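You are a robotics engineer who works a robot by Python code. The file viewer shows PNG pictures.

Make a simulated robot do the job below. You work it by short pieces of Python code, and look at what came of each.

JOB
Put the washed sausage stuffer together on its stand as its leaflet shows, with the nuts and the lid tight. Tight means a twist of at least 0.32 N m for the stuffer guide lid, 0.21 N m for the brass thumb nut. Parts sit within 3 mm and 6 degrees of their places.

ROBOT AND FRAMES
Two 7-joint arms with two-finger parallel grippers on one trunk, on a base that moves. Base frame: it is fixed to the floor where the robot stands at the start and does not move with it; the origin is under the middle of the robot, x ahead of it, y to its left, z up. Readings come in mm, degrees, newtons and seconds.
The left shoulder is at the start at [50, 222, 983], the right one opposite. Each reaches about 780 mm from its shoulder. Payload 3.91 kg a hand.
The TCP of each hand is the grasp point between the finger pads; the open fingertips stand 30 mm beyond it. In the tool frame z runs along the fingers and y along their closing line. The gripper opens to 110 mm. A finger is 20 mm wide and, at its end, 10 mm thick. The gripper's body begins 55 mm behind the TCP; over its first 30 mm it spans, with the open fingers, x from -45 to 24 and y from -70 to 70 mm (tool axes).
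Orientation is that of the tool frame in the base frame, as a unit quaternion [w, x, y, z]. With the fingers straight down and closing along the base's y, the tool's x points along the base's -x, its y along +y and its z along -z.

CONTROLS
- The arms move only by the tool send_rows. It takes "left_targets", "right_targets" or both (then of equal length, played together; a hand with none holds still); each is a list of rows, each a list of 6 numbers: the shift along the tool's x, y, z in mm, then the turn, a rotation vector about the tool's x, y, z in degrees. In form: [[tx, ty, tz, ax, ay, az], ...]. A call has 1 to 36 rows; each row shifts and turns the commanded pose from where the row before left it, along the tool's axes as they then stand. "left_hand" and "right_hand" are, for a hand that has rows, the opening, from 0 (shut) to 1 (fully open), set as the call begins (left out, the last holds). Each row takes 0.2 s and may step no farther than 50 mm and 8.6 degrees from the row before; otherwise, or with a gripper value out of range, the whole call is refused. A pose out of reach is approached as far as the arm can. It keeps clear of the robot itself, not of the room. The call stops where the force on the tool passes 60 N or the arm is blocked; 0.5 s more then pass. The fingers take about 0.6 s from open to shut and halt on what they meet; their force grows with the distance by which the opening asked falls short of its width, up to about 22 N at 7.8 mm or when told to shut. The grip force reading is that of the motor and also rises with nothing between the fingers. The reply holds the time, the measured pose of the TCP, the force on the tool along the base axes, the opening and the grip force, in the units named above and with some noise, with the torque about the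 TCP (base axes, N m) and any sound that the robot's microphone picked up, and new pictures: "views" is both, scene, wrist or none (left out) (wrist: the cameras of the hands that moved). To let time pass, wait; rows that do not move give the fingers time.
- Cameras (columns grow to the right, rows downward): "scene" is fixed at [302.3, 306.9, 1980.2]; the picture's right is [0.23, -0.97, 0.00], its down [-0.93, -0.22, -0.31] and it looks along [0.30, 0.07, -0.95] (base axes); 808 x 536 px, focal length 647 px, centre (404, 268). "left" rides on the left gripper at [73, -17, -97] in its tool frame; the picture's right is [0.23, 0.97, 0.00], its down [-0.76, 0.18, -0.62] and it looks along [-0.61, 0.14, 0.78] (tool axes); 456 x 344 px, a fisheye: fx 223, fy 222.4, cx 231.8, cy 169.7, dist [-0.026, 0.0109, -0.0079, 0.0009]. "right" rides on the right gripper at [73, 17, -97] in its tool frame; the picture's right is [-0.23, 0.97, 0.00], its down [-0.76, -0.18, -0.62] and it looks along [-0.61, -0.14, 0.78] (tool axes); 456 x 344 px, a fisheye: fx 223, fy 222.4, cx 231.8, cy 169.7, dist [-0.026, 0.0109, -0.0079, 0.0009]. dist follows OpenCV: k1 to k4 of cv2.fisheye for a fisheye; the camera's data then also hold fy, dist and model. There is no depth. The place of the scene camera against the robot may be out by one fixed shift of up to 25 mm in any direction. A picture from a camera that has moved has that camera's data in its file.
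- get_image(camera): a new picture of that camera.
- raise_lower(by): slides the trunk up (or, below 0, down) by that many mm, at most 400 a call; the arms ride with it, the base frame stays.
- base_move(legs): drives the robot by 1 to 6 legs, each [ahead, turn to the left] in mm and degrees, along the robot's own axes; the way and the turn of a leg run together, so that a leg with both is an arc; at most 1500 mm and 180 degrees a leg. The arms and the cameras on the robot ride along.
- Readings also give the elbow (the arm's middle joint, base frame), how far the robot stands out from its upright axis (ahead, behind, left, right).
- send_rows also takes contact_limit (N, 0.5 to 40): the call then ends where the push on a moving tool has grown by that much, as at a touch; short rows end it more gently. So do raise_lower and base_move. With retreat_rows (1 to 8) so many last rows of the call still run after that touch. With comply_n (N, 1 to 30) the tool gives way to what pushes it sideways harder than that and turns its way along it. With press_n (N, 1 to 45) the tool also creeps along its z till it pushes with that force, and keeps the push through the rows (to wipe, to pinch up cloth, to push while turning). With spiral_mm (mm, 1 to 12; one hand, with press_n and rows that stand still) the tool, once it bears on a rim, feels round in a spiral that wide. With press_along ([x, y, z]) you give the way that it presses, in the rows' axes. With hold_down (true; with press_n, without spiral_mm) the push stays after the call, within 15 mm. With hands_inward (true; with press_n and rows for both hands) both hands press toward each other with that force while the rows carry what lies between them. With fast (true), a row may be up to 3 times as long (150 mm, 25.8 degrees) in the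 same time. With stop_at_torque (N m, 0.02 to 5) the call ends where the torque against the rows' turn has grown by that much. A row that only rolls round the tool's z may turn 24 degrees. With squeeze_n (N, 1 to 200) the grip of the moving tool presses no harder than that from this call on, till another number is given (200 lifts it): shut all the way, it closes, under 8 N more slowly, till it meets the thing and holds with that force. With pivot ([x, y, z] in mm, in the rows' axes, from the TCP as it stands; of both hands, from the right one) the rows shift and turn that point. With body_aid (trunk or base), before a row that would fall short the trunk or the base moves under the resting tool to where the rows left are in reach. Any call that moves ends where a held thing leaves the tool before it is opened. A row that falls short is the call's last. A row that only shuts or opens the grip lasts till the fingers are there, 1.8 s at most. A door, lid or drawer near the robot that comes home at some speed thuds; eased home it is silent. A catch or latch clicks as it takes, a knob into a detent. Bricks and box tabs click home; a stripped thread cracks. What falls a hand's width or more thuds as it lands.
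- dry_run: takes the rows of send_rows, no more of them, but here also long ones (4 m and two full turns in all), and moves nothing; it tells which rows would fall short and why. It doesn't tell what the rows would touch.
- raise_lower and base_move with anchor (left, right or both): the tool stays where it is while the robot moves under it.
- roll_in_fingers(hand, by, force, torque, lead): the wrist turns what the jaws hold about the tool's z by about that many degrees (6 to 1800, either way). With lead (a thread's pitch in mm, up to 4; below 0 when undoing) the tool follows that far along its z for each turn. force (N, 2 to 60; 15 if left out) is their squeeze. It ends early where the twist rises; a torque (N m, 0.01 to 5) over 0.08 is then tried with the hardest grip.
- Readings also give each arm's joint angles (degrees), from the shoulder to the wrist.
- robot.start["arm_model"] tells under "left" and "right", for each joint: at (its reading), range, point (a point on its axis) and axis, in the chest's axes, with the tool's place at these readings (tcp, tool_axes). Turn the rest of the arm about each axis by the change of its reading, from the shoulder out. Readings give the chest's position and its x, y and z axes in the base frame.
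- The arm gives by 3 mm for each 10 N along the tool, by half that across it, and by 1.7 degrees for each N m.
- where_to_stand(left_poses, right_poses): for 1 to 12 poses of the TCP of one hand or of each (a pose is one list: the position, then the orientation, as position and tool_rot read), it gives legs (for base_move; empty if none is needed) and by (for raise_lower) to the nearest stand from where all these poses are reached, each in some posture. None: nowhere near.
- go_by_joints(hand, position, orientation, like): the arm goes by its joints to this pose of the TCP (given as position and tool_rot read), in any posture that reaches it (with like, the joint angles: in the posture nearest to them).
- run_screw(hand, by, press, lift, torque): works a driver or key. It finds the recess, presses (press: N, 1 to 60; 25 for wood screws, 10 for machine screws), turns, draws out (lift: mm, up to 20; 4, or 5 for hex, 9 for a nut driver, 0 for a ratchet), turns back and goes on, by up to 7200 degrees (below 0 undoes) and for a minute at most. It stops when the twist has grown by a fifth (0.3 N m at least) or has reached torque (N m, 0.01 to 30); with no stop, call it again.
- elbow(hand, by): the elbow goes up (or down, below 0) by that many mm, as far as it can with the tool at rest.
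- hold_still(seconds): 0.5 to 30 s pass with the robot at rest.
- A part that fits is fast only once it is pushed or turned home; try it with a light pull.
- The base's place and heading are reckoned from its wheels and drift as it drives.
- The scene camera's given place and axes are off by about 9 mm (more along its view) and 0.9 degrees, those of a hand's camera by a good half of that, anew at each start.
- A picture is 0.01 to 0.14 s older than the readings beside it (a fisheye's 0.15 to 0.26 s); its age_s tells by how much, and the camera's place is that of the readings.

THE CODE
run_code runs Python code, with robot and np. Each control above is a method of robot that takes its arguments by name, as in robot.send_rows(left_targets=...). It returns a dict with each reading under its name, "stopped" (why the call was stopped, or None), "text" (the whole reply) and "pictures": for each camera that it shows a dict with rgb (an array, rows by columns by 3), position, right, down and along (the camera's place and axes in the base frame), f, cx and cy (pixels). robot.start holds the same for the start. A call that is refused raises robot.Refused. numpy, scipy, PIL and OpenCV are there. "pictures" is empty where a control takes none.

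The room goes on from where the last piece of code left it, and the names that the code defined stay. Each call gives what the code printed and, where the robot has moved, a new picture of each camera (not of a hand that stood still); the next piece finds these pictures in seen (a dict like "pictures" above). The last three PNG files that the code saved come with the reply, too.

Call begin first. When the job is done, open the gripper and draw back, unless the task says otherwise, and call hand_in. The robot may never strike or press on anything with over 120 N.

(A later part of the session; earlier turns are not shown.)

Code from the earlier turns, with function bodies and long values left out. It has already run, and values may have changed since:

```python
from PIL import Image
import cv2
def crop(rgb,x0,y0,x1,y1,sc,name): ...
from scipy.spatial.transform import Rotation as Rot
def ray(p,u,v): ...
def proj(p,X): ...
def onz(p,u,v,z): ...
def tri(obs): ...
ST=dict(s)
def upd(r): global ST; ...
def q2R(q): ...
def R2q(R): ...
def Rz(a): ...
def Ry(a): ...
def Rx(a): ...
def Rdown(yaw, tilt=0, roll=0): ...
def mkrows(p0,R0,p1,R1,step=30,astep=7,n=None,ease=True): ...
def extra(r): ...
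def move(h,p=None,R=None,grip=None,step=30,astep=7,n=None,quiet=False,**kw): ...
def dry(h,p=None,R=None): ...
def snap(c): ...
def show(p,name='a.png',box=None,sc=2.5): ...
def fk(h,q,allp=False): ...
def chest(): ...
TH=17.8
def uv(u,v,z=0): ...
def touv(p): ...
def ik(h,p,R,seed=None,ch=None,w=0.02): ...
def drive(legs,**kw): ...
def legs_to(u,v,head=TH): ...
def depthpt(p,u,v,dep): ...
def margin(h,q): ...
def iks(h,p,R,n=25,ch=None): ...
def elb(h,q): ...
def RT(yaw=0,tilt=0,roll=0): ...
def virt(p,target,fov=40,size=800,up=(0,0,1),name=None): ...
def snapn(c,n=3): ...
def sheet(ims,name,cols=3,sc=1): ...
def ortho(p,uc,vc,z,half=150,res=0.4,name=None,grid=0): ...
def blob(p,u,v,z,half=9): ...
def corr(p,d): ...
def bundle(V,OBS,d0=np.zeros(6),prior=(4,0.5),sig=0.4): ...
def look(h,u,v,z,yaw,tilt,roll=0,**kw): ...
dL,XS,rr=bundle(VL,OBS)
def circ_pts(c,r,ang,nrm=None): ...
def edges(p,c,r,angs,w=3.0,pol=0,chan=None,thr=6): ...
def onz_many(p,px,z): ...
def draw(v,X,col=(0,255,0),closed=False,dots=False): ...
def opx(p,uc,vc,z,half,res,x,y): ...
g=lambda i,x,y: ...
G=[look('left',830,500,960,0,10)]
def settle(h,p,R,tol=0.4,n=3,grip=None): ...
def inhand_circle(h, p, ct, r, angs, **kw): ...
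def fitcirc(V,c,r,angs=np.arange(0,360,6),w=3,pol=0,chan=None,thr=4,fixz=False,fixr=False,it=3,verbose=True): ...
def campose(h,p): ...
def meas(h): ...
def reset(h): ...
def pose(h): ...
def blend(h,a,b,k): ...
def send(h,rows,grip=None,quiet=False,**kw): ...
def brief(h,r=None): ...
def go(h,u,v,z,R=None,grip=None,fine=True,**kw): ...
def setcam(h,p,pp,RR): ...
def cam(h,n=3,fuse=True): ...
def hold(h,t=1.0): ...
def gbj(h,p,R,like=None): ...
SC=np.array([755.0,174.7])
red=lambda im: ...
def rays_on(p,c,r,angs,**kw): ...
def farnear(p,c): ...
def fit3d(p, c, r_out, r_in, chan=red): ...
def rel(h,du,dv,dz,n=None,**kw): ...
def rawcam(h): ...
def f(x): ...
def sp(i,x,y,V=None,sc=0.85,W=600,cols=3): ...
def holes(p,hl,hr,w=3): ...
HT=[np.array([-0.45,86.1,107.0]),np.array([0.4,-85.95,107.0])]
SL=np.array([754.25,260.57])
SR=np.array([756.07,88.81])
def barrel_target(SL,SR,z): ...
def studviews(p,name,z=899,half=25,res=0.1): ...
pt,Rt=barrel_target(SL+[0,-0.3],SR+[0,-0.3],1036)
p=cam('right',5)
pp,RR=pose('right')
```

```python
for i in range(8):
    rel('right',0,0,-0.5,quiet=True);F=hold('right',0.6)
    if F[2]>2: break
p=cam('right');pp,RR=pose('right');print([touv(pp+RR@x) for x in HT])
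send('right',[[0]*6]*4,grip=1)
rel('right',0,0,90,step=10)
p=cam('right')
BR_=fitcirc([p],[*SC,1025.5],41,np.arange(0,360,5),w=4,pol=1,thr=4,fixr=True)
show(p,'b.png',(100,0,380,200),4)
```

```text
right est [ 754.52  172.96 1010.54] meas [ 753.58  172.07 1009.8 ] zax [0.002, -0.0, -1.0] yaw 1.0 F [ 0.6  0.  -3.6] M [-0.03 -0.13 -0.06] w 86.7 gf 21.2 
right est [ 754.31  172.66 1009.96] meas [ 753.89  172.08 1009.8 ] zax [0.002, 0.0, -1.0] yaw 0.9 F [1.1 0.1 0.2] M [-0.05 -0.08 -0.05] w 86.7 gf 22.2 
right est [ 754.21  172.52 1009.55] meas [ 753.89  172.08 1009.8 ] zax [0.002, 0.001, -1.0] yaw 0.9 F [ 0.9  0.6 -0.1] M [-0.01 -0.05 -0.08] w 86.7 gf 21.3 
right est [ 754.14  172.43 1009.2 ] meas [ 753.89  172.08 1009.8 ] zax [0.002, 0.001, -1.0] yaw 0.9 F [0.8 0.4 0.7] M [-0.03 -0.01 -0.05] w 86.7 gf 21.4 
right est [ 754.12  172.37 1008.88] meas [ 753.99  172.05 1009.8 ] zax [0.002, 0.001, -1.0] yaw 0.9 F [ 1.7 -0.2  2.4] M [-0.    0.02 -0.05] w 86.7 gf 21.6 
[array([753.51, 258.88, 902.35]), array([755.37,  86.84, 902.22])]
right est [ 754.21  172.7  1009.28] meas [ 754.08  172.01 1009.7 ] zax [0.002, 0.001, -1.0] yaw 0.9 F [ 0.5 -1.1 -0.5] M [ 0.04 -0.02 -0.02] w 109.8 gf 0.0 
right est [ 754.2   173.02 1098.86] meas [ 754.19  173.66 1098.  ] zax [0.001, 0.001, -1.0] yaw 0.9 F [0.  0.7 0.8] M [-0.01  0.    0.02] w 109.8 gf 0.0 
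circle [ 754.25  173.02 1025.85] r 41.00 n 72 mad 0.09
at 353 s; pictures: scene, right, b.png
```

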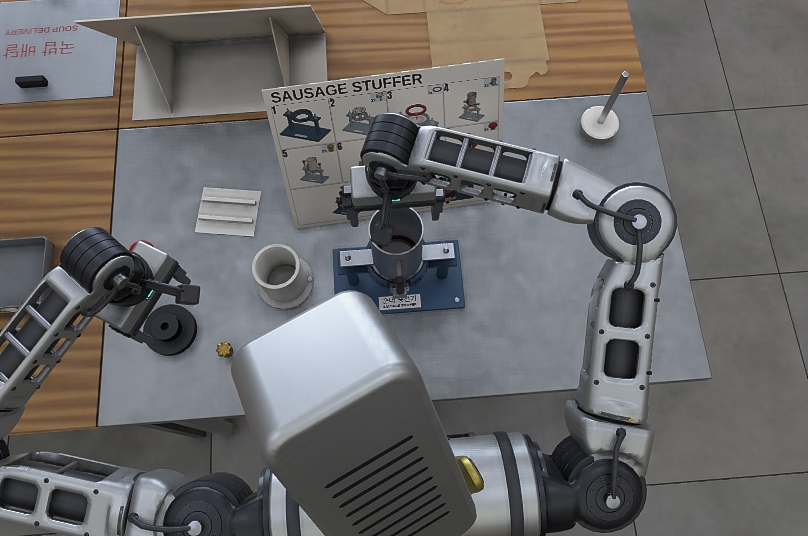

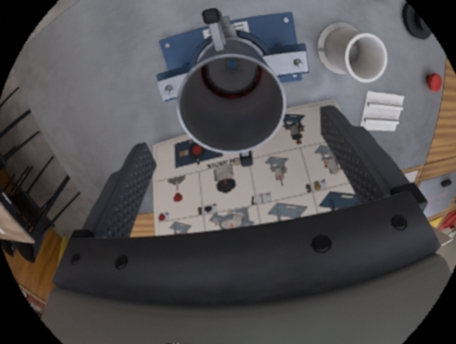

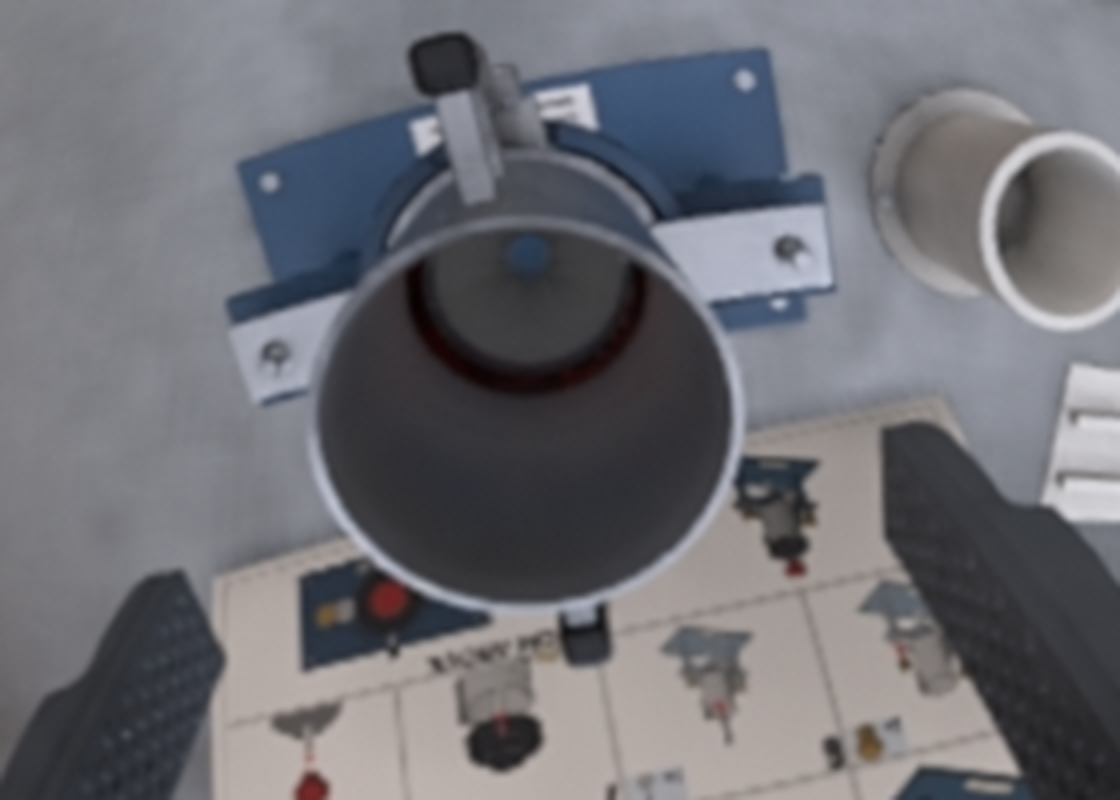

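```python
go('right',740,0,1120,RT(-30),fine=False)
go('right',760,-120,1050,RT(-30),fine=False)
gold=lambda im: im[...,0]-im[...,2]
NN=[]
go('left',660,520,950,RT(60),fine=False,grip=0.6)
for (u,v,z,yaw,tilt) in [(640,540,860,90,0),(690,520,870,0,0),(625,515,850,0,25),(600,520,850,30,45)]:
    go('left',u,v,z,RT(yaw,tilt));NN.append(cam('left'))
NNv=[virt(p,uv(632,510,785),28,600,up=uv(1,0,1)) for p in NN]
sheet([v['rgb'] for v in NNv],'a.png',2,1)
```

```text
left est [640.03 540.41 859.4 ] meas [640.09 541.24 858.2 ] zax [0.001, -0.001, -1.0] yaw 90.1 F [ 1.  -0.1  0.5] M [-0.02  0.05 -0.02] w 65.9 gf 0.0 
left est [689.93 519.45 869.57] meas [689.78 518.35 868.7 ] zax [-0.002, -0.0, -1.0] yaw -0.1 F [-0.2 -0.2  0.7] M [ 0.03 -0.02  0.02] w 65.9 gf 0.1 
left est [624.89 514.93 850.03] meas [624.67 514.78 850.1 ] zax [0.422, -0.0, -0.907] yaw 0.0 F [ 0.3 -0.2  1.1] M [ 0.02 -0.01 -0.02] w 65.9 gf 0.0 
  | left hand out of reach, approached as far as the arm can: row 4 (row 4: joint 5 at its end (1 is at the shoulder); short by 1.0 mm and 3.0 degrees)
Traceback (most recent call last):
  File "code51", line 8, in <module>
    go('left',u,v,z,RT(yaw,tilt));NN.append(cam('left'))
    ~~^^^^^^^^^^^^^^^^^^^^^^^^^^^
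  File "code26", line 35, in go
    if r['stopped'] or 'reach' in r['text']: raise RuntimeError('stopped or short')
                                             ^^^^^^^^^^^^^^^^^^^^^^^^^^^^^^^^^^^^^^
RuntimeError: stopped or short
at 371 s; pictures: scene, right, left
```

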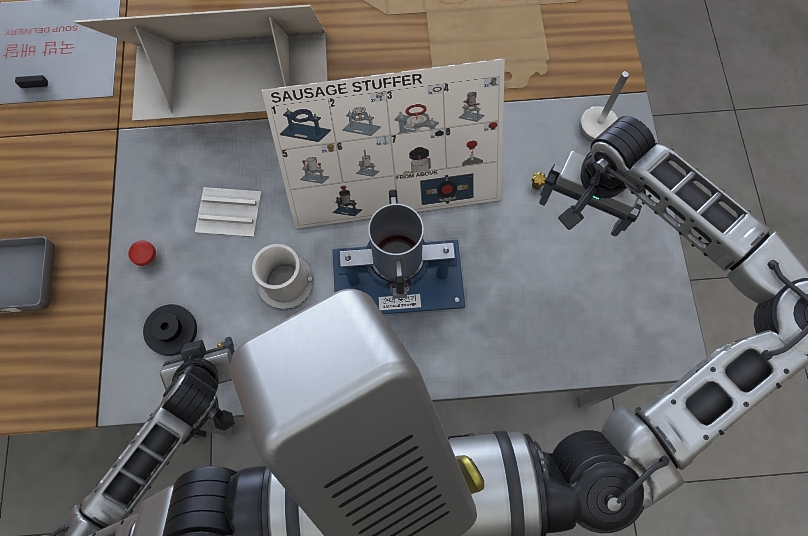

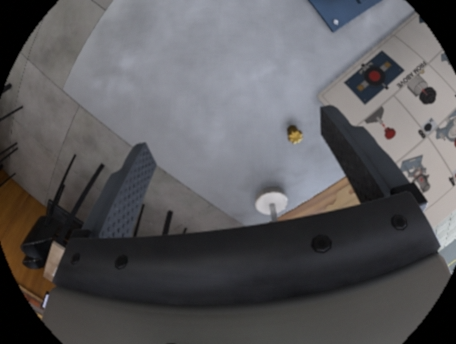

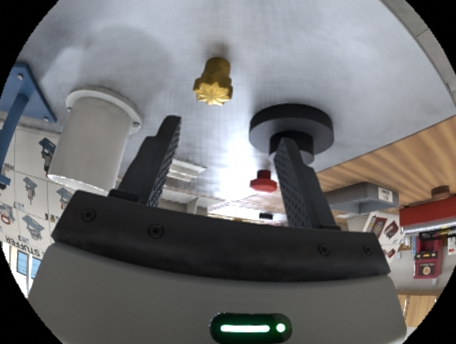

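```python
NN.append(cam('left'));print(ST['left_joint angles'])
go('left',640,520,880,RT(20,10))
NNv=[virt(p,uv(632,510,785),28,600,up=uv(1,0,1)) for p in NN]
sheet([v['rgb'] for v in NNv],'a.png',2,1)
```

```text
[-32.3, 56.5, -1.6, 136.7, -163.4, 67.7, -125.4]
left est [640.18 519.91 879.5 ] meas [640.36 519.83 879.  ] zax [0.163, 0.062, -0.985] yaw 20.1 F [-0.6  0.3  0.2] M [0.03 0.01 0.02] w 65.9 gf 0.0
at 373 s; pictures: scene, left, a.png
```

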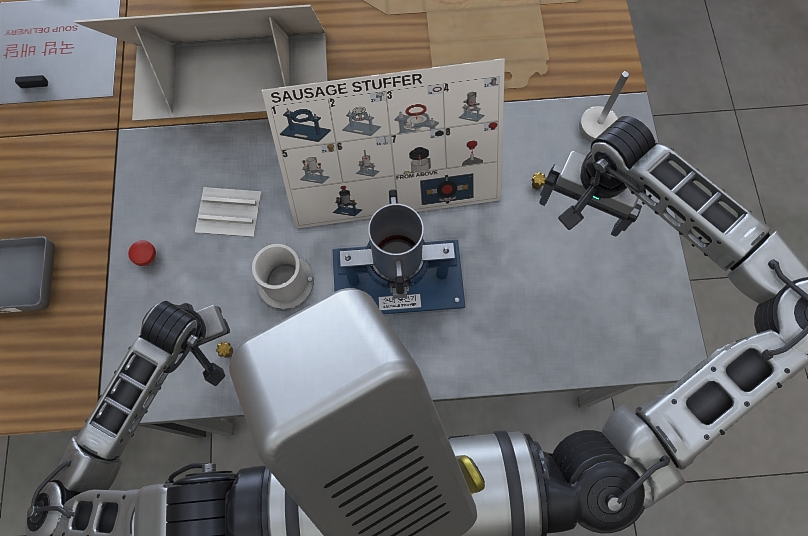

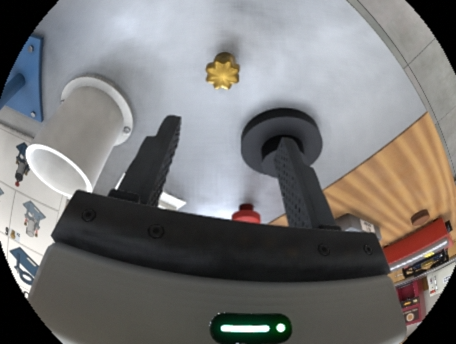

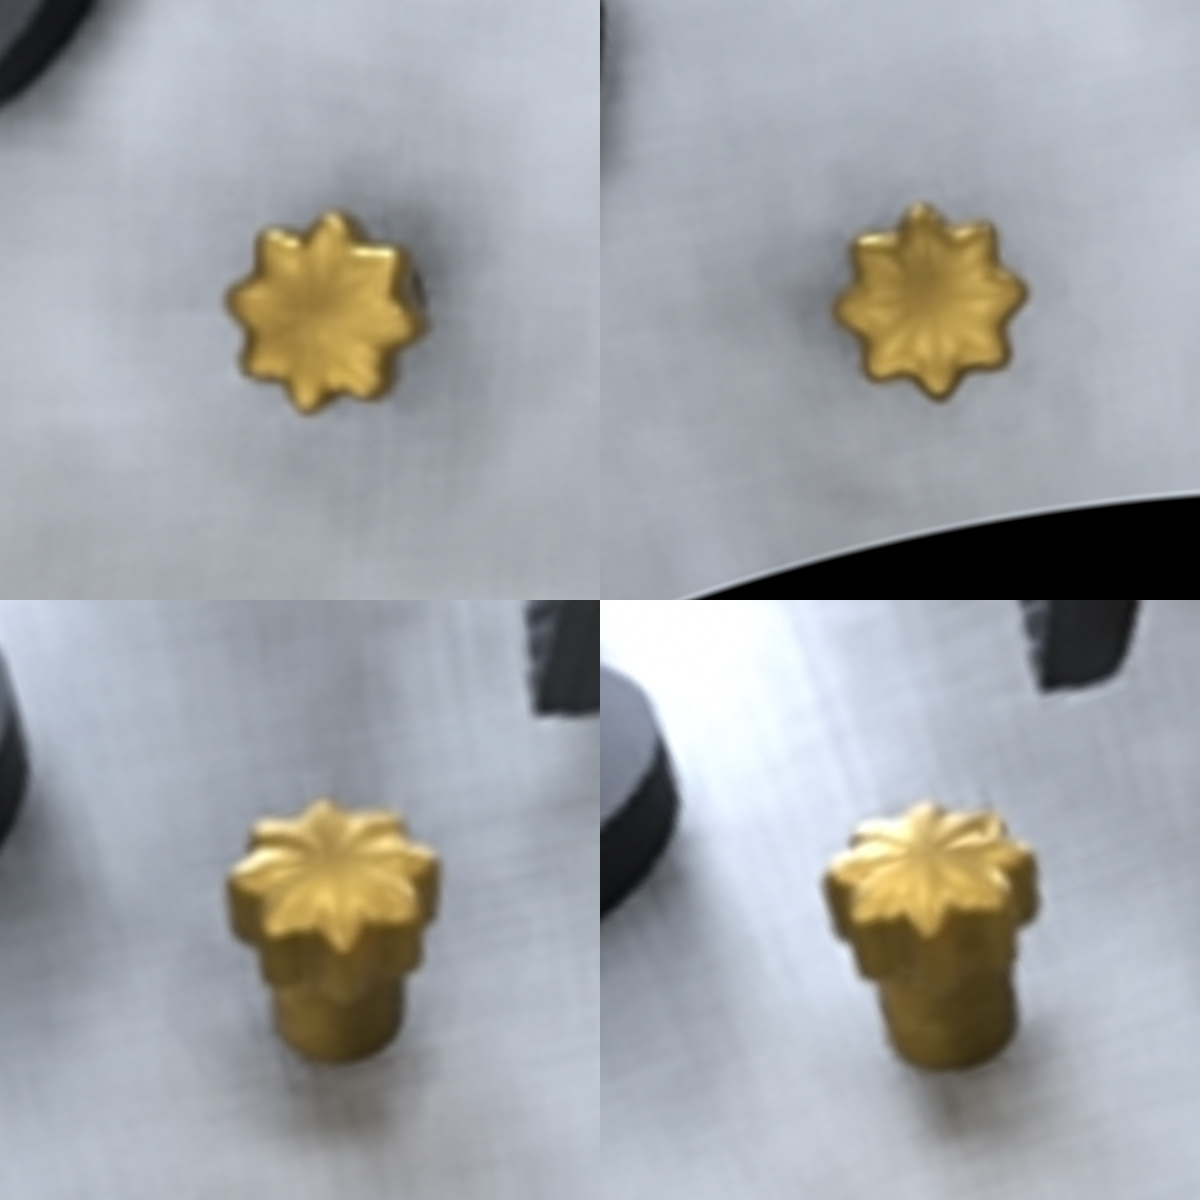

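```python
sq=lambda i,x,y:sp(i,x,y,NNv,1,600,2)
X,e=tri([sq(0,320,312),sq(1,932,301),sq(2,335,873),sq(3,929,866)]);print(touv(X),e);N1=touv(X)
def nutfit(p,c,name=None,half=22):
    # outline of the head's top in an ortho view: centre, radius, lobe phase
    im=ortho(p,c[0],c[1],c[2],half,0.1).astype(float);m=(gold(im)>35).astype(np.uint8)
    cs,_=cv2.findContours(m,cv2.RETR_EXTERNAL,cv2.CHAIN_APPROX_NONE);cs=max(cs,key=len)[:,0].astype(float)
    U=c[0]+half-cs[:,1]*.1;V=c[1]+half-cs[:,0]*.1
    M=cv2.moments(m);cu=c[0]+half-M['m01']/M['m00']*.1;cv=c[1]+half-M['m10']/M['m00']*.1
    a=np.arctan2(V-cv,U-cu);r=np.hypot(U-cu,V-cv);z=np.sum((r-r.mean())*np.exp(8j*a))
    print('nut',round(cu,2),round(cv,2),'r %.1f..%.1f'%(np.percentile(r,3),np.percentile(r,98)),'lobe at %.1f'%(np.degrees(np.angle(z))/8));return cu,cv,np.degrees(np.angle(z))/8
for p in NN[:2]: nutfit(p,N1)
# heights along the axis from the side views
for i,(yb,yh) in {2:(1065,998),3:(1072,992)}.items():
    for nm,x,y,rr in(('sleeve bottom',340 if i==2 else 950,yb,10.8),('head bottom',343 if i==2 else 938,yh,15.5)):
        o,d=ray(*sq(i,x,y));o=touv(o);d=touv(d);t=(np.linalg.norm(N1[:2]-o[:2])-rr)/np.linalg.norm(d[:2]);print(nm,o+d*t)
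    o1,d1=ray(*sq(i,275 if i==2 else 885,1015));o2,d2=ray(*sq(i,404 if i==2 else 1018,1015));print('sleeve dia',np.arccos(d1@d2)*np.linalg.norm(o1-uv(N1[0],N1[1],765)))
print(ST['left_joint angles'],touv(ST['left_elbow']))
```

```text
[631.76 505.05 790.96] [0.3  0.27 0.23 0.2 ]
nut 632.02 504.76 r 11.9..14.6 lobe at 7.9
nut 631.49 505.46 r 11.7..14.3 lobe at 7.9
sleeve bottom [620.97 504.66 760.77]
head bottom [616.32 503.61 782.71]
sleeve dia 19.635632755100385
sleeve bottom [620.86 504.29 761.32]
head bottom [616.32 503.08 782.13]
sleeve dia 20.07980135884599
[-0.4, 55.8, -10.2, 126.2, -132.1, 96.3, -127.2] [ 364.62  652.16 1015.9 ]
at 373 s; pictures: none, as the robot has not moved
```

```python
def boxpts(x0,x1,y0,y1,z0,z1,s=5):
    g=np.meshgrid(*[np.linspace(a,b,max(2,int((b-a)/s)+1)) for a,b in((x0,x1),(y0,y1),(z0,z1))]);return np.stack(g,-1).reshape(-1,3)
def gripper_pts(h,w):
    cy=-17 if h=='left' else 17
    return np.vstack([boxpts(-45,24,-70,70,-85,-55),boxpts(-55,55,-75,75,-200,-85,10),boxpts(55,105,cy-22,cy+22,-130,-85),
      boxpts(-10,10,w/2,w/2+10,0,30),boxpts(-10,10,-w/2-10,-w/2,0,30),boxpts(-14,14,w/2,w/2+22,-55,0),boxpts(-14,14,-w/2-22,-w/2,-55,0)])
def dcyl(X,c,r,z0,z1):
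    dr=np.hypot(X[:,0]-c[0],X[:,1]-c[1])-r;dz=np.maximum(z0-X[:,2],X[:,2]-z1)
    return np.where((dr<0)&(dz<0),np.maximum(dr,dz),np.hypot(np.maximum(dr,0),np.maximum(dz,0))).min()
def clear(h,p,R,w,obst):
    X=(gripper_pts(h,w)@R.T+p)@Rz(TH);return {k:round(float(dcyl(X,*o)),1) for k,o in obst.items()}
OB=dict(barrel=(SC,44,898,1026),hF=(SC+[-75,0],9,935,1000),hB=(SC+[75,0],9,935,1000),ring=(SC,56,880,899))
for lean in(20,25,30,35,45):
    print(lean,[(sw,min(clear('left',uv(*SL,930)-RT(90+sw,-lean)@[0,0,21],RT(90+sw,-lean),40,OB).values())) for sw in(-60,-45,-23,0,23,45,60)])
LV=[corr(G[2],dL),corr(G[3],dL),corr(G[1],dL)]
LVv=[virt(p,uv(680,615,780),35,600,up=uv(1,0,1)) for p in LV+[NN[3]]]
sheet([v['rgb'] for v in LVv],'a.png',2,1)
```

```text
20 [(-60, 2.0), (-45, 13.0), (-23, 22.4), (0, 30.2), (23, 22.9), (45, 13.4), (60, 3.2)]
25 [(-60, 6.5), (-45, 12.7), (-23, 22.0), (0, 31.5), (23, 22.5), (45, 13.0), (60, 7.0)]
30 [(-60, 8.2), (-45, 12.5), (-23, 21.7), (0, 31.2), (23, 22.2), (45, 12.8), (60, 8.8)]
35 [(-60, 9.3), (-45, 12.3), (-23, 21.5), (0, 31.0), (23, 22.0), (45, 12.6), (60, 9.4)]
45 [(-60, 9.2), (-45, 12.2), (-23, 21.5), (0, 30.9), (23, 22.0), (45, 12.5), (60, 9.3)]
at 373 s; pictures: a.png
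```

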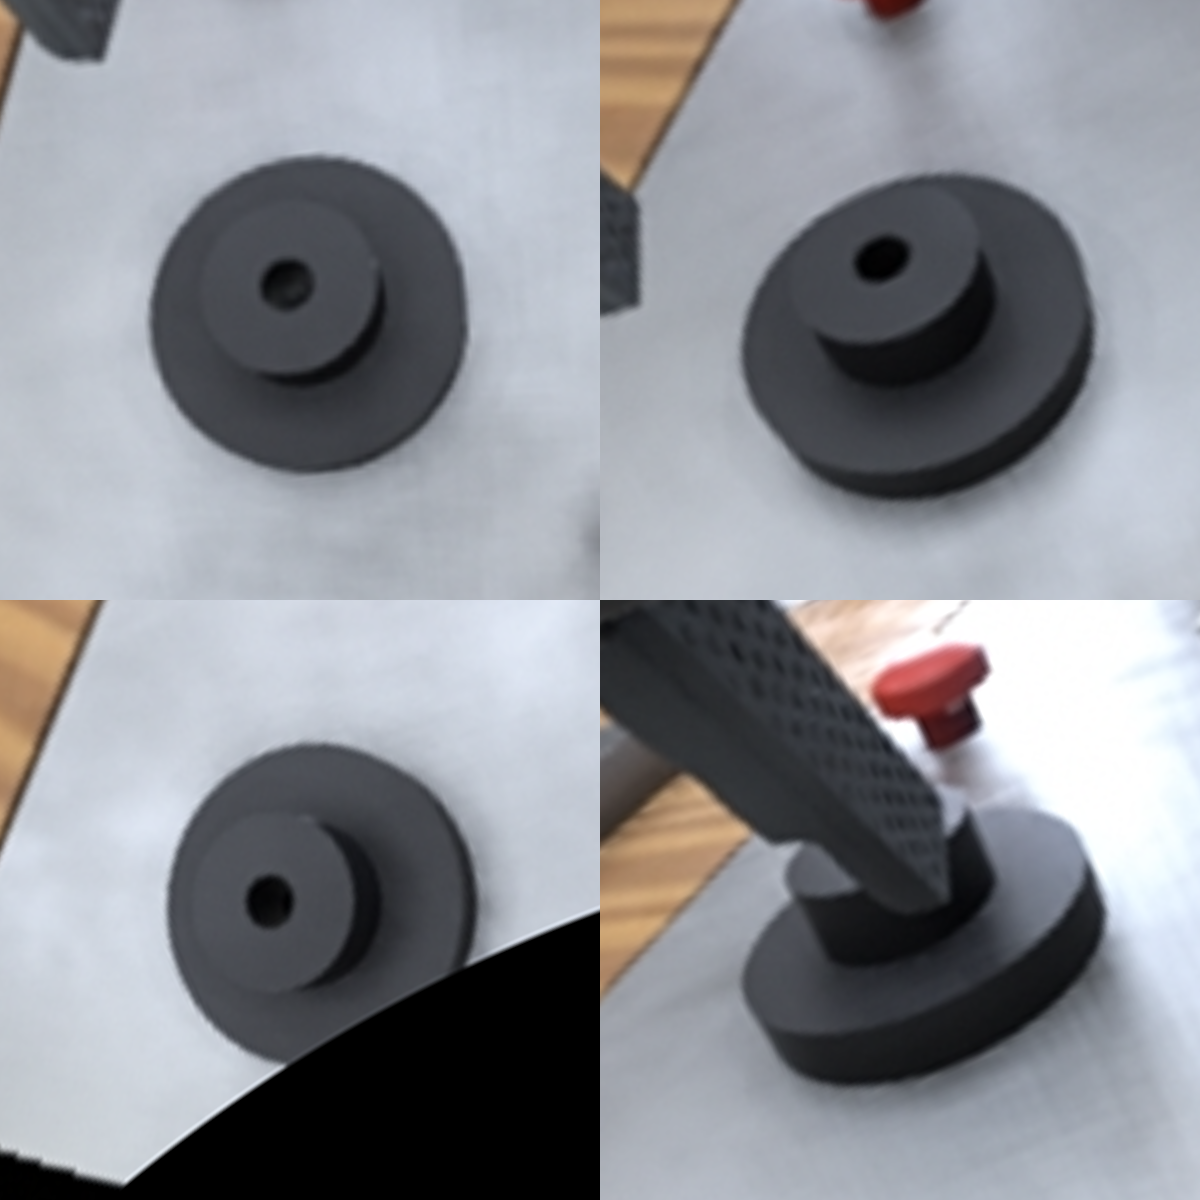

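```python
sq=lambda i,x,y:sp(i,x,y,LVv,1,600,2)
X,e=tri([sq(0,288,285),sq(1,882,258),sq(2,269,901)]);LID=touv(X);print(LID,e)
lh=fitcirc(LV,LID,7,np.arange(0,360,15),w=2.5,pol=1,thr=3)
lo_=fitcirc(LV,[LID[0],LID[1],778],48,np.arange(0,360,6),w=3,pol=1,thr=6)
OT=dict(lid=(LID,49,760,780),hub=(LID,26,760,LID[2]),cup=([762,395],48,760,862))
LEAN=25;GZ=21
for psi in(75.4,120.4,165.4):
    R=RT(psi,-LEAN);p=uv(631.8,505.1,786)-R@[0,0,GZ];print(psi,clear('left',p,R,45,OT),ik('left',p,R,seed=[40,50,-50,115,-110,90,-30]))
for sw in(-45,0,45):
    R=RT(90+sw,-LEAN);p=uv(*SL,930)-R@[0,0,GZ];print(sw,ik('left',p,R,seed=[80,20,-90,90,-90,90,-20]))
```

```text
[679.14 613.97 800.19] [0.19 0.54 0.47]
circle [679.12 614.21 799.93] r 7.42 n 72 mad 0.21
circle [678.96 613.92 777.39] r 48.91 n 143 mad 0.33
75.4 {'lid': 50.6, 'hub': 40.1, 'cup': 70.7} (array([ 19.32,  68.64, -44.23,  98.83, -88.31,  69.65, -90.56]), np.float64(0.01919842533655663))
120.4 {'lid': 28.9, 'hub': 35.7, 'cup': 90.7} (array([ 18.73,  81.52, -57.23, 112.17, -97.  ,  37.65, -38.61]), np.float64(0.018629607404562213))
165.4 {'lid': 36.0, 'hub': 49.4, 'cup': 98.8} (array([   5.39,   80.16,  -49.21,  124.15, -145.88,   42.23,   44.44]), np.float64(0.04210226358346572))
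-45 (array([ 74.46,  26.54, -78.27,  79.08, -79.58,  89.81, -85.31]), np.float64(0.013612903953190337))
0 (array([ 73.35,  38.4 , -80.29,  98.82, -89.04,  70.23, -34.66]), np.float64(0.006315617804178942))
45 (array([  69.47,   39.59,  -78.82,  113.34, -116.19,   71.57,   26.47]), np.float64(0.016127405958591724))
at 373 s; pictures: none, as the robot has not moved
```

```python
def gp(h,c,R,gz=None,**kw):
    p=uv(*c)-R@[0,0,GZ if gz is None else gz];return go(h,*touv(p),R,**kw)
Rp=RT(75.4,-LEAN)
go('left',640,520,900,RT(75.4,-10),grip=0.42,fine=False)
gp('left',[631.8,505.1,825],Rp,step=15)
p=cam('left');cu,cv,ph=nutfit(p,N1)
assert np.hypot(cu-631.8,cv-505.1)<3
r=move('left',uv(cu,cv,786)-Rp@[0,0,GZ],Rp,step=5,contact_limit=3)
p=cam('left');cu,cv,ph=nutfit(p,N1)
virt(p,uv(cu,cv,790),30,700,up=uv(0,1,0),name='a.png');
```

```text
left est [634.22 513.66 843.69] meas [634.58 513.6  843.  ] zax [-0.106, -0.409, -0.906] yaw 75.3 F [-0.4 -0.2 -0.6] M [ 0.    0.01 -0.03] w 45.8 gf 0.0 
nut 631.71 505.44 r 11.7..14.3 lobe at 8.1
left est [633.78 513.97 805.37] meas [633.28 513.8  806.4 ] zax [-0.107, -0.409, -0.906] yaw 75.3 F [-0.1  0.6 -0.1] M [-0.01  0.   -0.01] w 45.8 gf 0.0 
nut 632.08 505.13 r 11.4..14.3 lobe at 8.1
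at 381 s; pictures: scene, left, a.png
```

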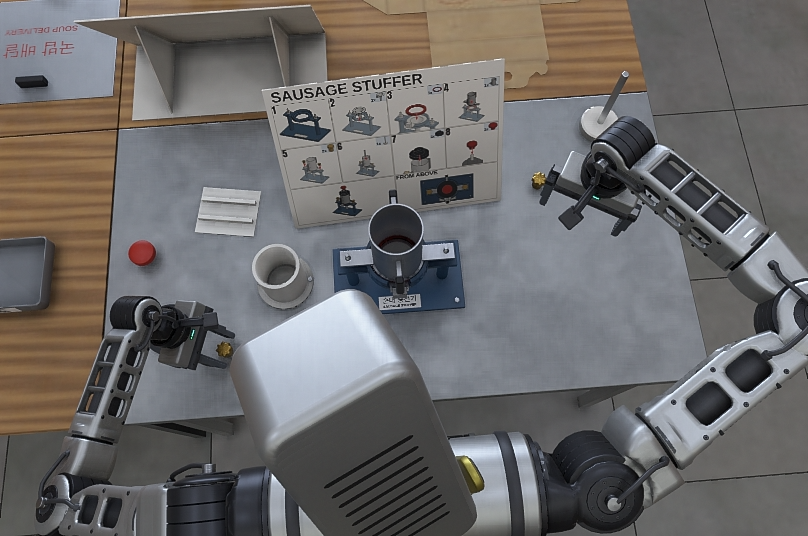

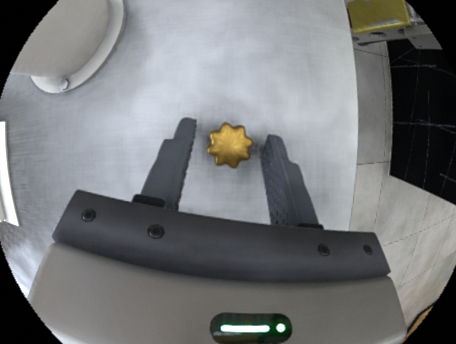

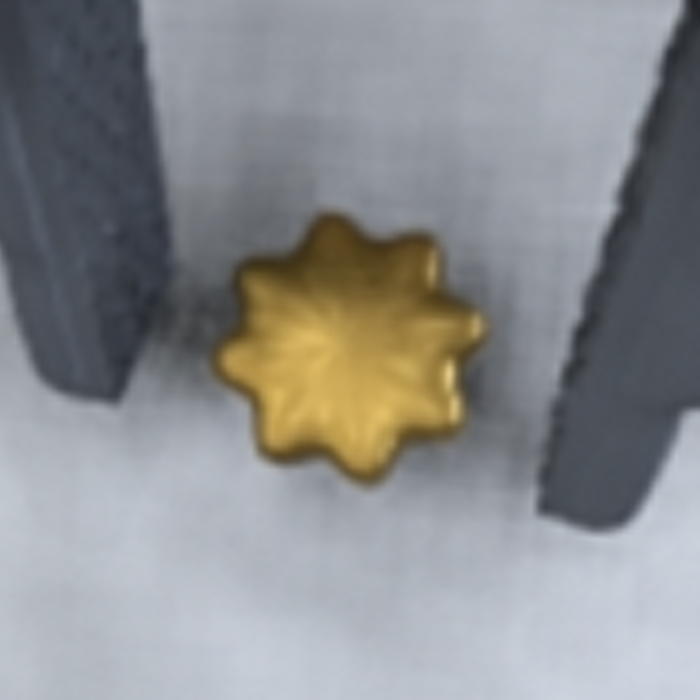

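```python
r=send('left',[[0]*6]*5,grip=0,squeeze_n=10)
r=send('left',[[0]*6]*2,grip=0,squeeze_n=200)
p=cam('left');cu,cv,ph=nutfit(p,N1);pp,RR=pose('left');NTt=RR.T@(uv(cu,cv,791)-pp);NAx=RR.T@np.array([0,0,1.]);print(NTt,NAx)
rel('left',0,0,40,n=8)
p=cam('left');pp,RR=pose('left');c=touv(pp+RR@NTt);cu,cv,ph=nutfit(p,c);print(RR.T@(uv(cu,cv,c[2])-pp))
virt(p,uv(*c),30,700,up=uv(0,1,0),name='a.png');
```

```text
left est [633.88 514.05 805.34] meas [633.44 513.65 806.6 ] zax [-0.106, -0.409, -0.906] yaw 75.3 F [ 0.3 -0.2  0.8] M [-0.01  0.03  0.01] w 26.6 gf 8.8 
left est [633.88 514.05 805.34] meas [633.44 513.65 806.6 ] zax [-0.106, -0.409, -0.906] yaw 75.3 F [ 0.9 -0.2 -0.1] M [0.01 0.01 0.  ] w 26.3 gf 21.5 
nut 631.76 505.24 r 11.4..14.1 lobe at 8.0
[ 2.09 -0.26 17.11] [ 0.42  0.   -0.91]
left est [634.08 514.16 845.62] meas [635.11 514.27 845.6 ] zax [-0.108, -0.409, -0.906] yaw 75.3 F [ 0.4 -0.1 -0.4] M [0.   0.   0.01] w 26.2 gf 21.2 
nut 631.8 505.07 r 10.8..14.3 lobe at 7.9
[ 2.23 -0.   17.17]
at 386 s; pictures: scene, left, a.png
```

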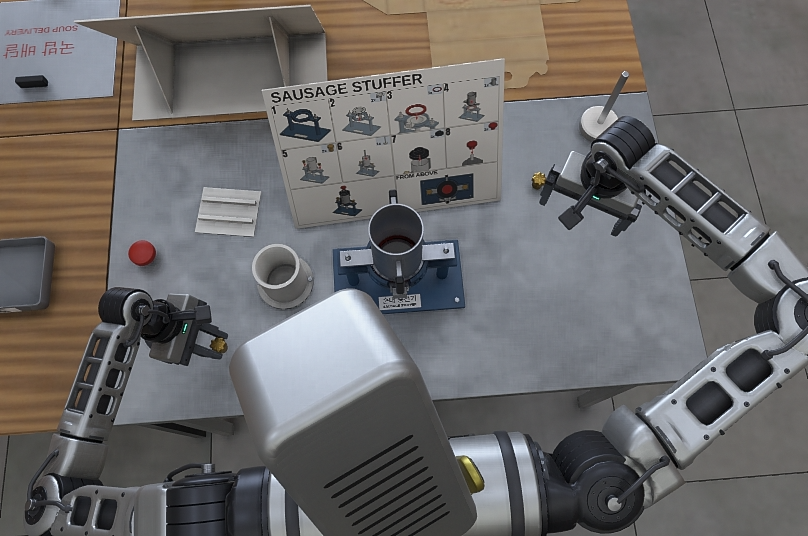

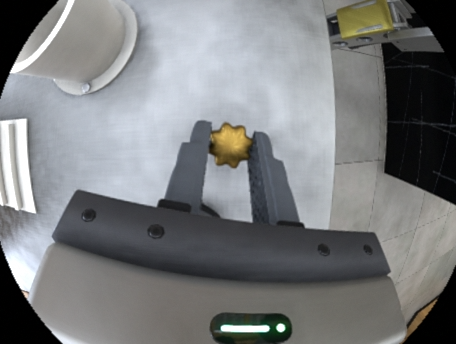

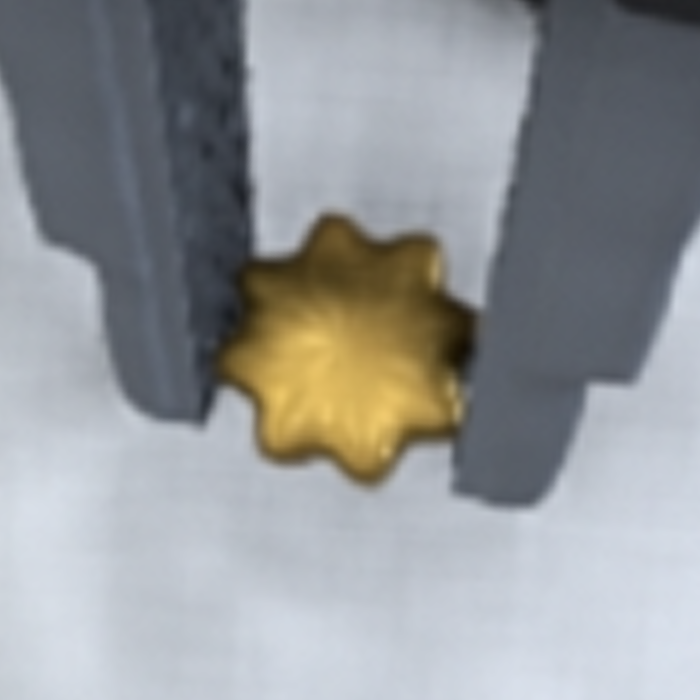

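```python
NTt=np.array([2.15,-0.1,17.15])
def nutto(h,u,v,ztop,yaw,**kw):
    R=RT(yaw,-LEAN);return go(h,*touv(uv(u,v,ztop)-R@NTt),R,**kw)
nutto('left',640,500,980,90,fine=False,step=25)
nutto('left',720,330,980,120,fine=False,step=25)
nutto('left',SL[0]-20,SL[1]+22,957,130,step=12)
p=cam('left',5)
vv=virt(p,uv(*SL,920),40,900,up=uv(1,0,0))
draw(vv,circ_pts([*SL,918.5],3.8,np.arange(0,360,10)),closed=True);Image.fromarray(vv['rgb']).save('a.png')
ortho(p,*SL,918.5,25,0.06,name='b.png',grid=5);
```

```text
left est [728.77 289.49 971.65] meas [730.3 289.3 971.7] zax [0.271, -0.324, -0.906] yaw 130.0 F [ 0.1  1.1 -0.8] M [ 0.04 -0.02 -0.01] w 26.2 gf 21.2
at 393 s; pictures: scene, left, a.png, b.png
```

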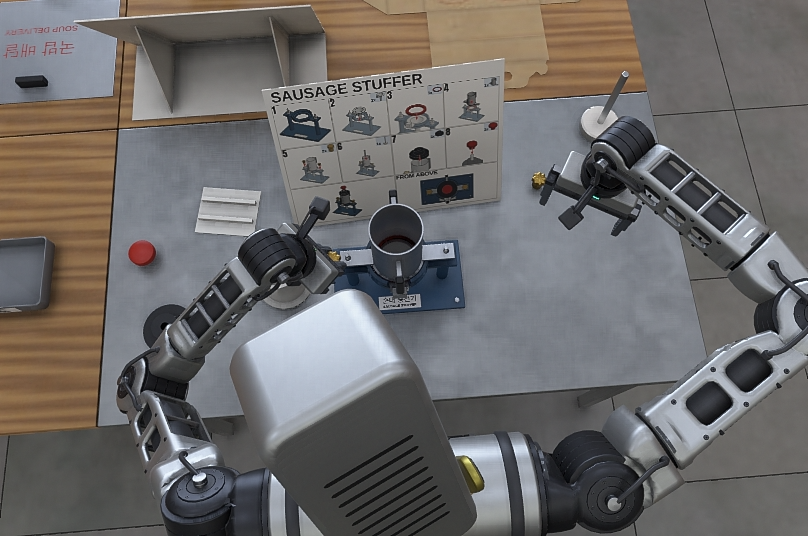

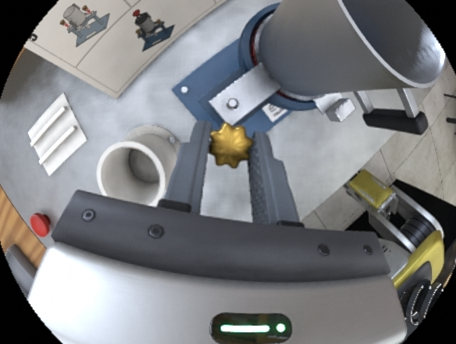

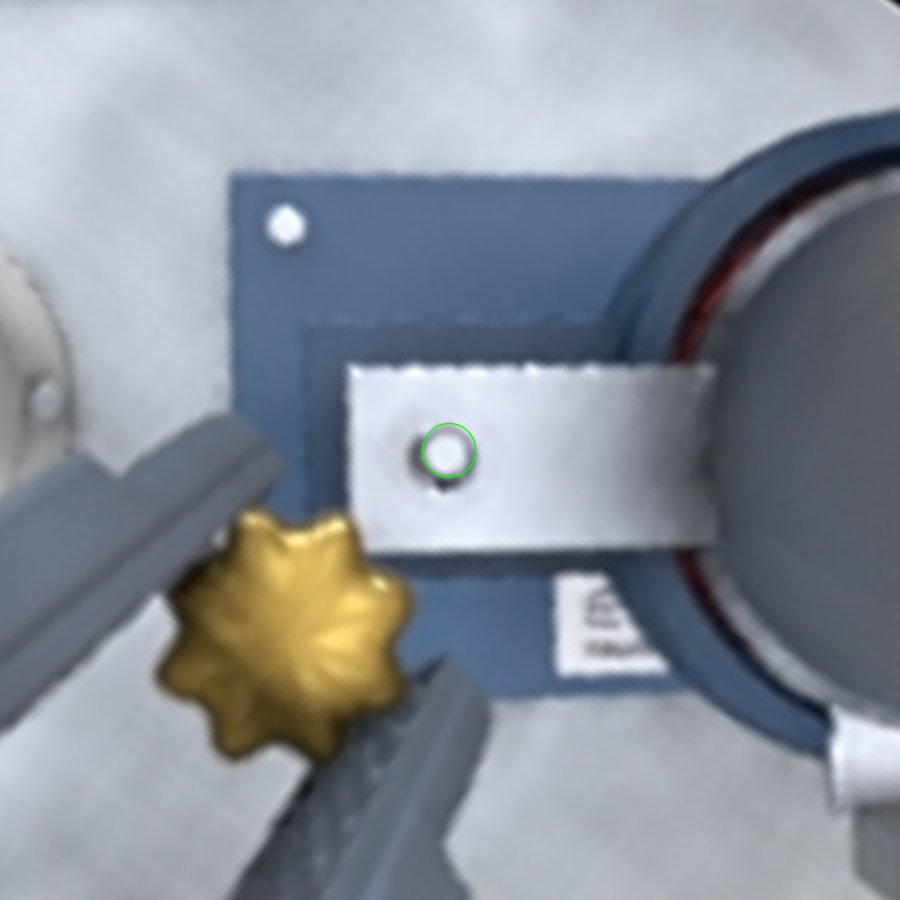

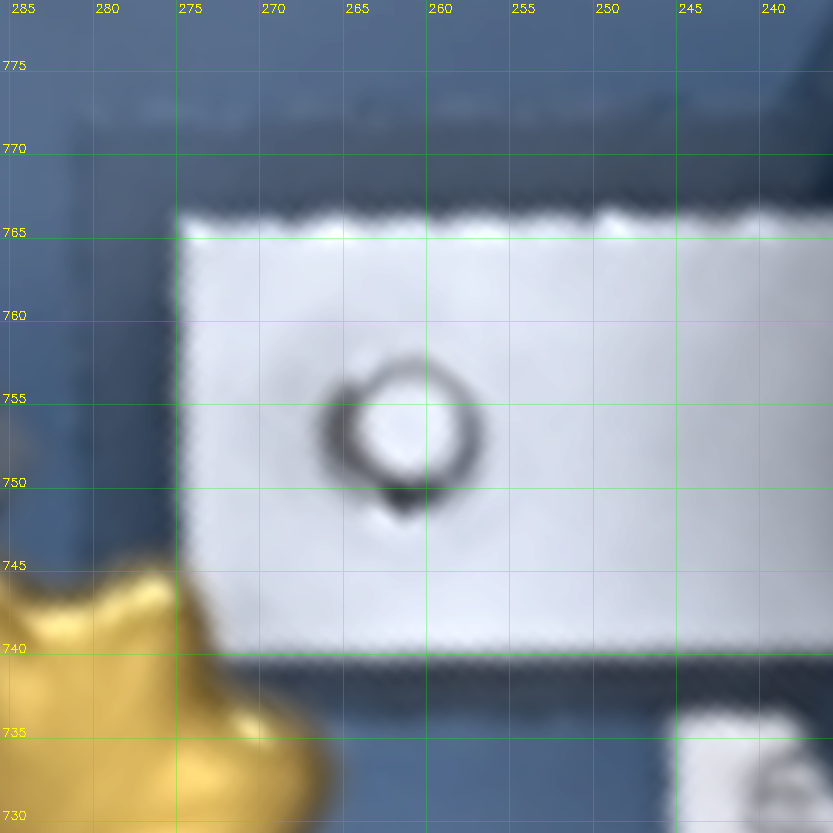

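```python
st,_=fitcirc([p],[753.7,261,918.5],3,np.arange(0,360,15),w=1.5,pol=-1,fixz=True,it=1)
nutto('left',st[0],st[1],955,130,step=8)
def nutpos(h):
    pp,RR=pose(h);return touv(pp+RR@NTt)
r=rel('left',0,0,-24,n=30,contact_limit=3)
hold('left');print('nut top',nutpos('left'))
p=cam('left');c=nutpos('left');nutfit(p,c)
virt(p,uv(*SL,925),40,900,up=uv(1,0,0),name='a.png');
```

```text
circle [753.48 261.07 918.5 ] r 2.78 n 24 mad 0.09
left est [747.52 268.12 969.29] meas [747.64 268.4  967.9 ] zax [0.271, -0.324, -0.906] yaw 130.0 F [-0.2  0.1 -1.5] M [-0.03 -0.    0.04] w 26.2 gf 21.6 
left est [748.74 268.89 954.9 ] meas [748.74 268.89 954.9 ] zax [0.269, -0.324, -0.907] yaw 130.0 F [ 3.5 -0.7  0.6] M [0.01 0.06 0.02] w 26.2 gf 21.2 STOP: stopped in row 20 (left hand): the force on the tool changed by as much as was asked; the commanded pose now l
left est [748.74 268.89 954.9 ] meas [748.74 268.89 954.9 ] zax [0.269, -0.324, -0.907] yaw 130.0 F [ 2.3 -1.3 -0.3] M [-0.01  0.07 -0.03] w 26.2 gf 21.4 
nut top [754.69 261.9  940.25]
nut 754.6 261.1 r 10.7..14.2 lobe at 17.8
at 400 s; pictures: scene, left, a.png
```

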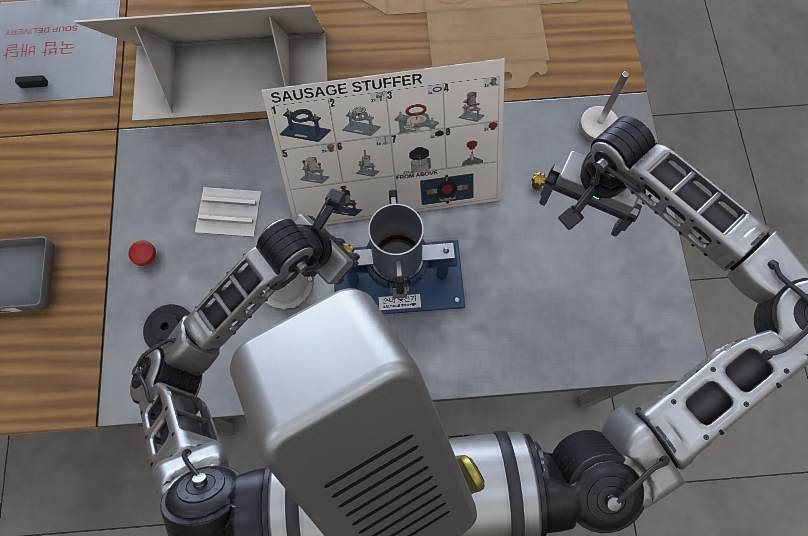

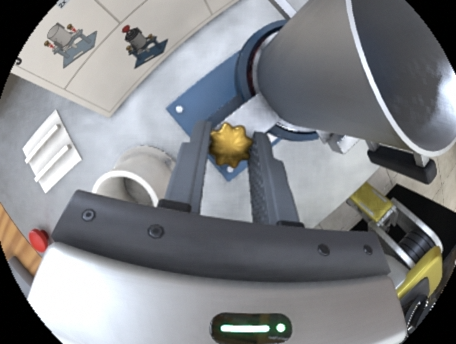

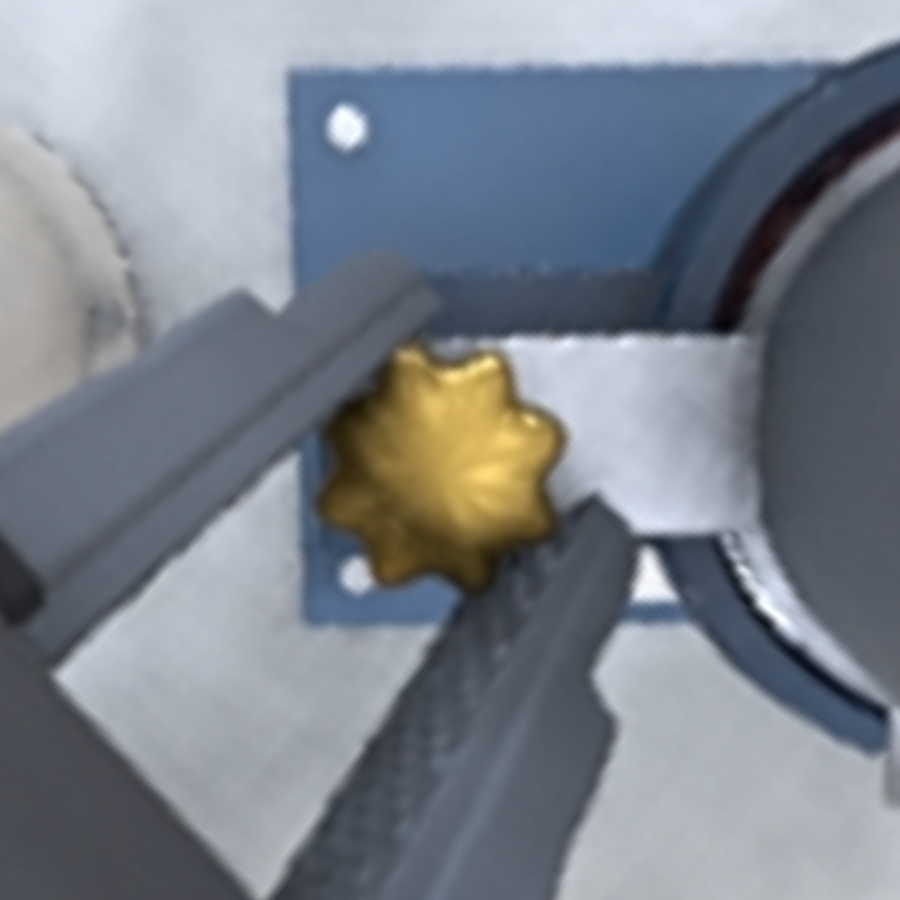

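```python
def wrench(h,t=0.8,at=None):
    r=upd(robot.hold_still(seconds=t));F=touv(r[h+'_ft_force']);M=touv(r[h+'_moment'])
    pp,RR=pose(h);d=touv(RR@NTt)/1000 if at is None else (np.array(at)-touv(pp))/1000
    return F,M-np.cross(d,F)
rel('left',0.4,-0.2,0,quiet=True)
for i in range(8):
    F,M=wrench('left');print(nutpos('left'),'F',F,'M',M)
    if F[2]>3: break
    rel('left',0.1*F[0],0.1*F[1],-0.6,quiet=True)
```

```text
[754.71 261.52 940.33] F [ 2.67 -0.86 -0.3 ] M [ 0.01  0.06 -0.02]
[754.88 261.58 939.91] F [-0.19  0.06  0.1 ] M [-0.04  0.    0.01]
[754.81 261.66 939.55] F [ 0.35 -2.84  2.6 ] M [0.05 0.08 0.05]
[754.81 261.48 939.21] F [-0.24 -0.76  2.5 ] M [-0.01  0.06  0.01]
[754.77 261.48 938.88] F [ 0.26 -0.5   4.8 ] M [ 0.03  0.1  -0.03]
at 406 s; pictures: scene
```

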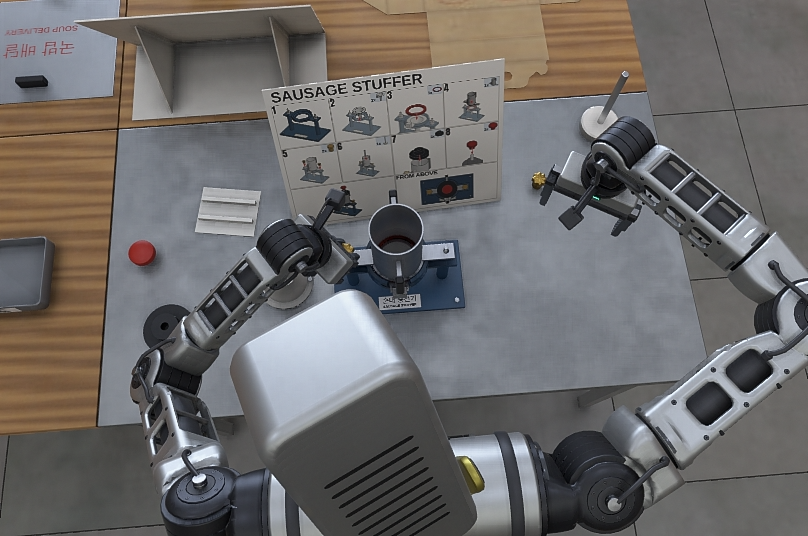

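```python
def turnrows(deg,piv,ax,n=None,pitch=0,astep=6):
    # deg>0: clockwise seen from above (ax points up, tool frame)
    n=n or int(np.ceil(abs(deg)/astep));d=-deg/n
    Rd=Rot.from_rotvec(np.radians(d)*ax).as_matrix();t=piv-Rd@piv+ax*pitch*d/360
    return [list(t)+list(d*ax)]*n
def yawof(h):
    R=Rz(-TH)@pose(h)[1];return np.degrees(np.arctan2(-R[0,1],R[1,1]))
NAx=RT(0,-LEAN).T@np.array([0,0,1.])
def relieve(h,F,fz,g=0.1,gz=0.15,lim=0.6):
    d=np.clip([g*F[0],g*F[1],gz*(F[2]-fz)],-lim,lim)
    if np.linalg.norm(d)>0.12: rel(h,*d,quiet=True)
for i in range(5):
    r=send('left',turnrows(17,NTt,NAx,pitch=1.25),quiet=True,stop_at_torque=0.2)
    F,M=wrench('left');print('yaw %.1f'%yawof('left'),nutpos('left'),'F',F,'M',M)
    if r['stopped']: break
    relieve('left',F,3)
p=cam('left');c=nutpos('left');nutfit(p,c)
virt(p,uv(*SL,925),40,900,up=uv(1,0,0),name='a.png');
```

```text
yaw 113.0 [754.72 261.16 939.05] F [-0.88 -0.45  4.  ] M [0.08 0.03 0.01]
yaw 96.0 [754.52 261.   939.3 ] F [ 0.51 -3.31  4.3 ] M [0.11 0.06 0.05]
yaw 79.1 [754.38 260.82 939.57] F [-1.67 -0.94  4.3 ] M [0.07 0.02 0.05]
yaw 62.2 [754.41 260.67 940.03] F [ 3.39 -0.56  3.2 ] M [ 0.    0.07 -0.  ]
yaw 45.1 [754.92 260.26 940.38] F [ 0.41 -0.03  2.8 ] M [0.01 0.02 0.05]
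nut 754.95 260.37 r 10.5..14.1 lobe at -22.0
at 416 s; pictures: scene, left, a.png
```

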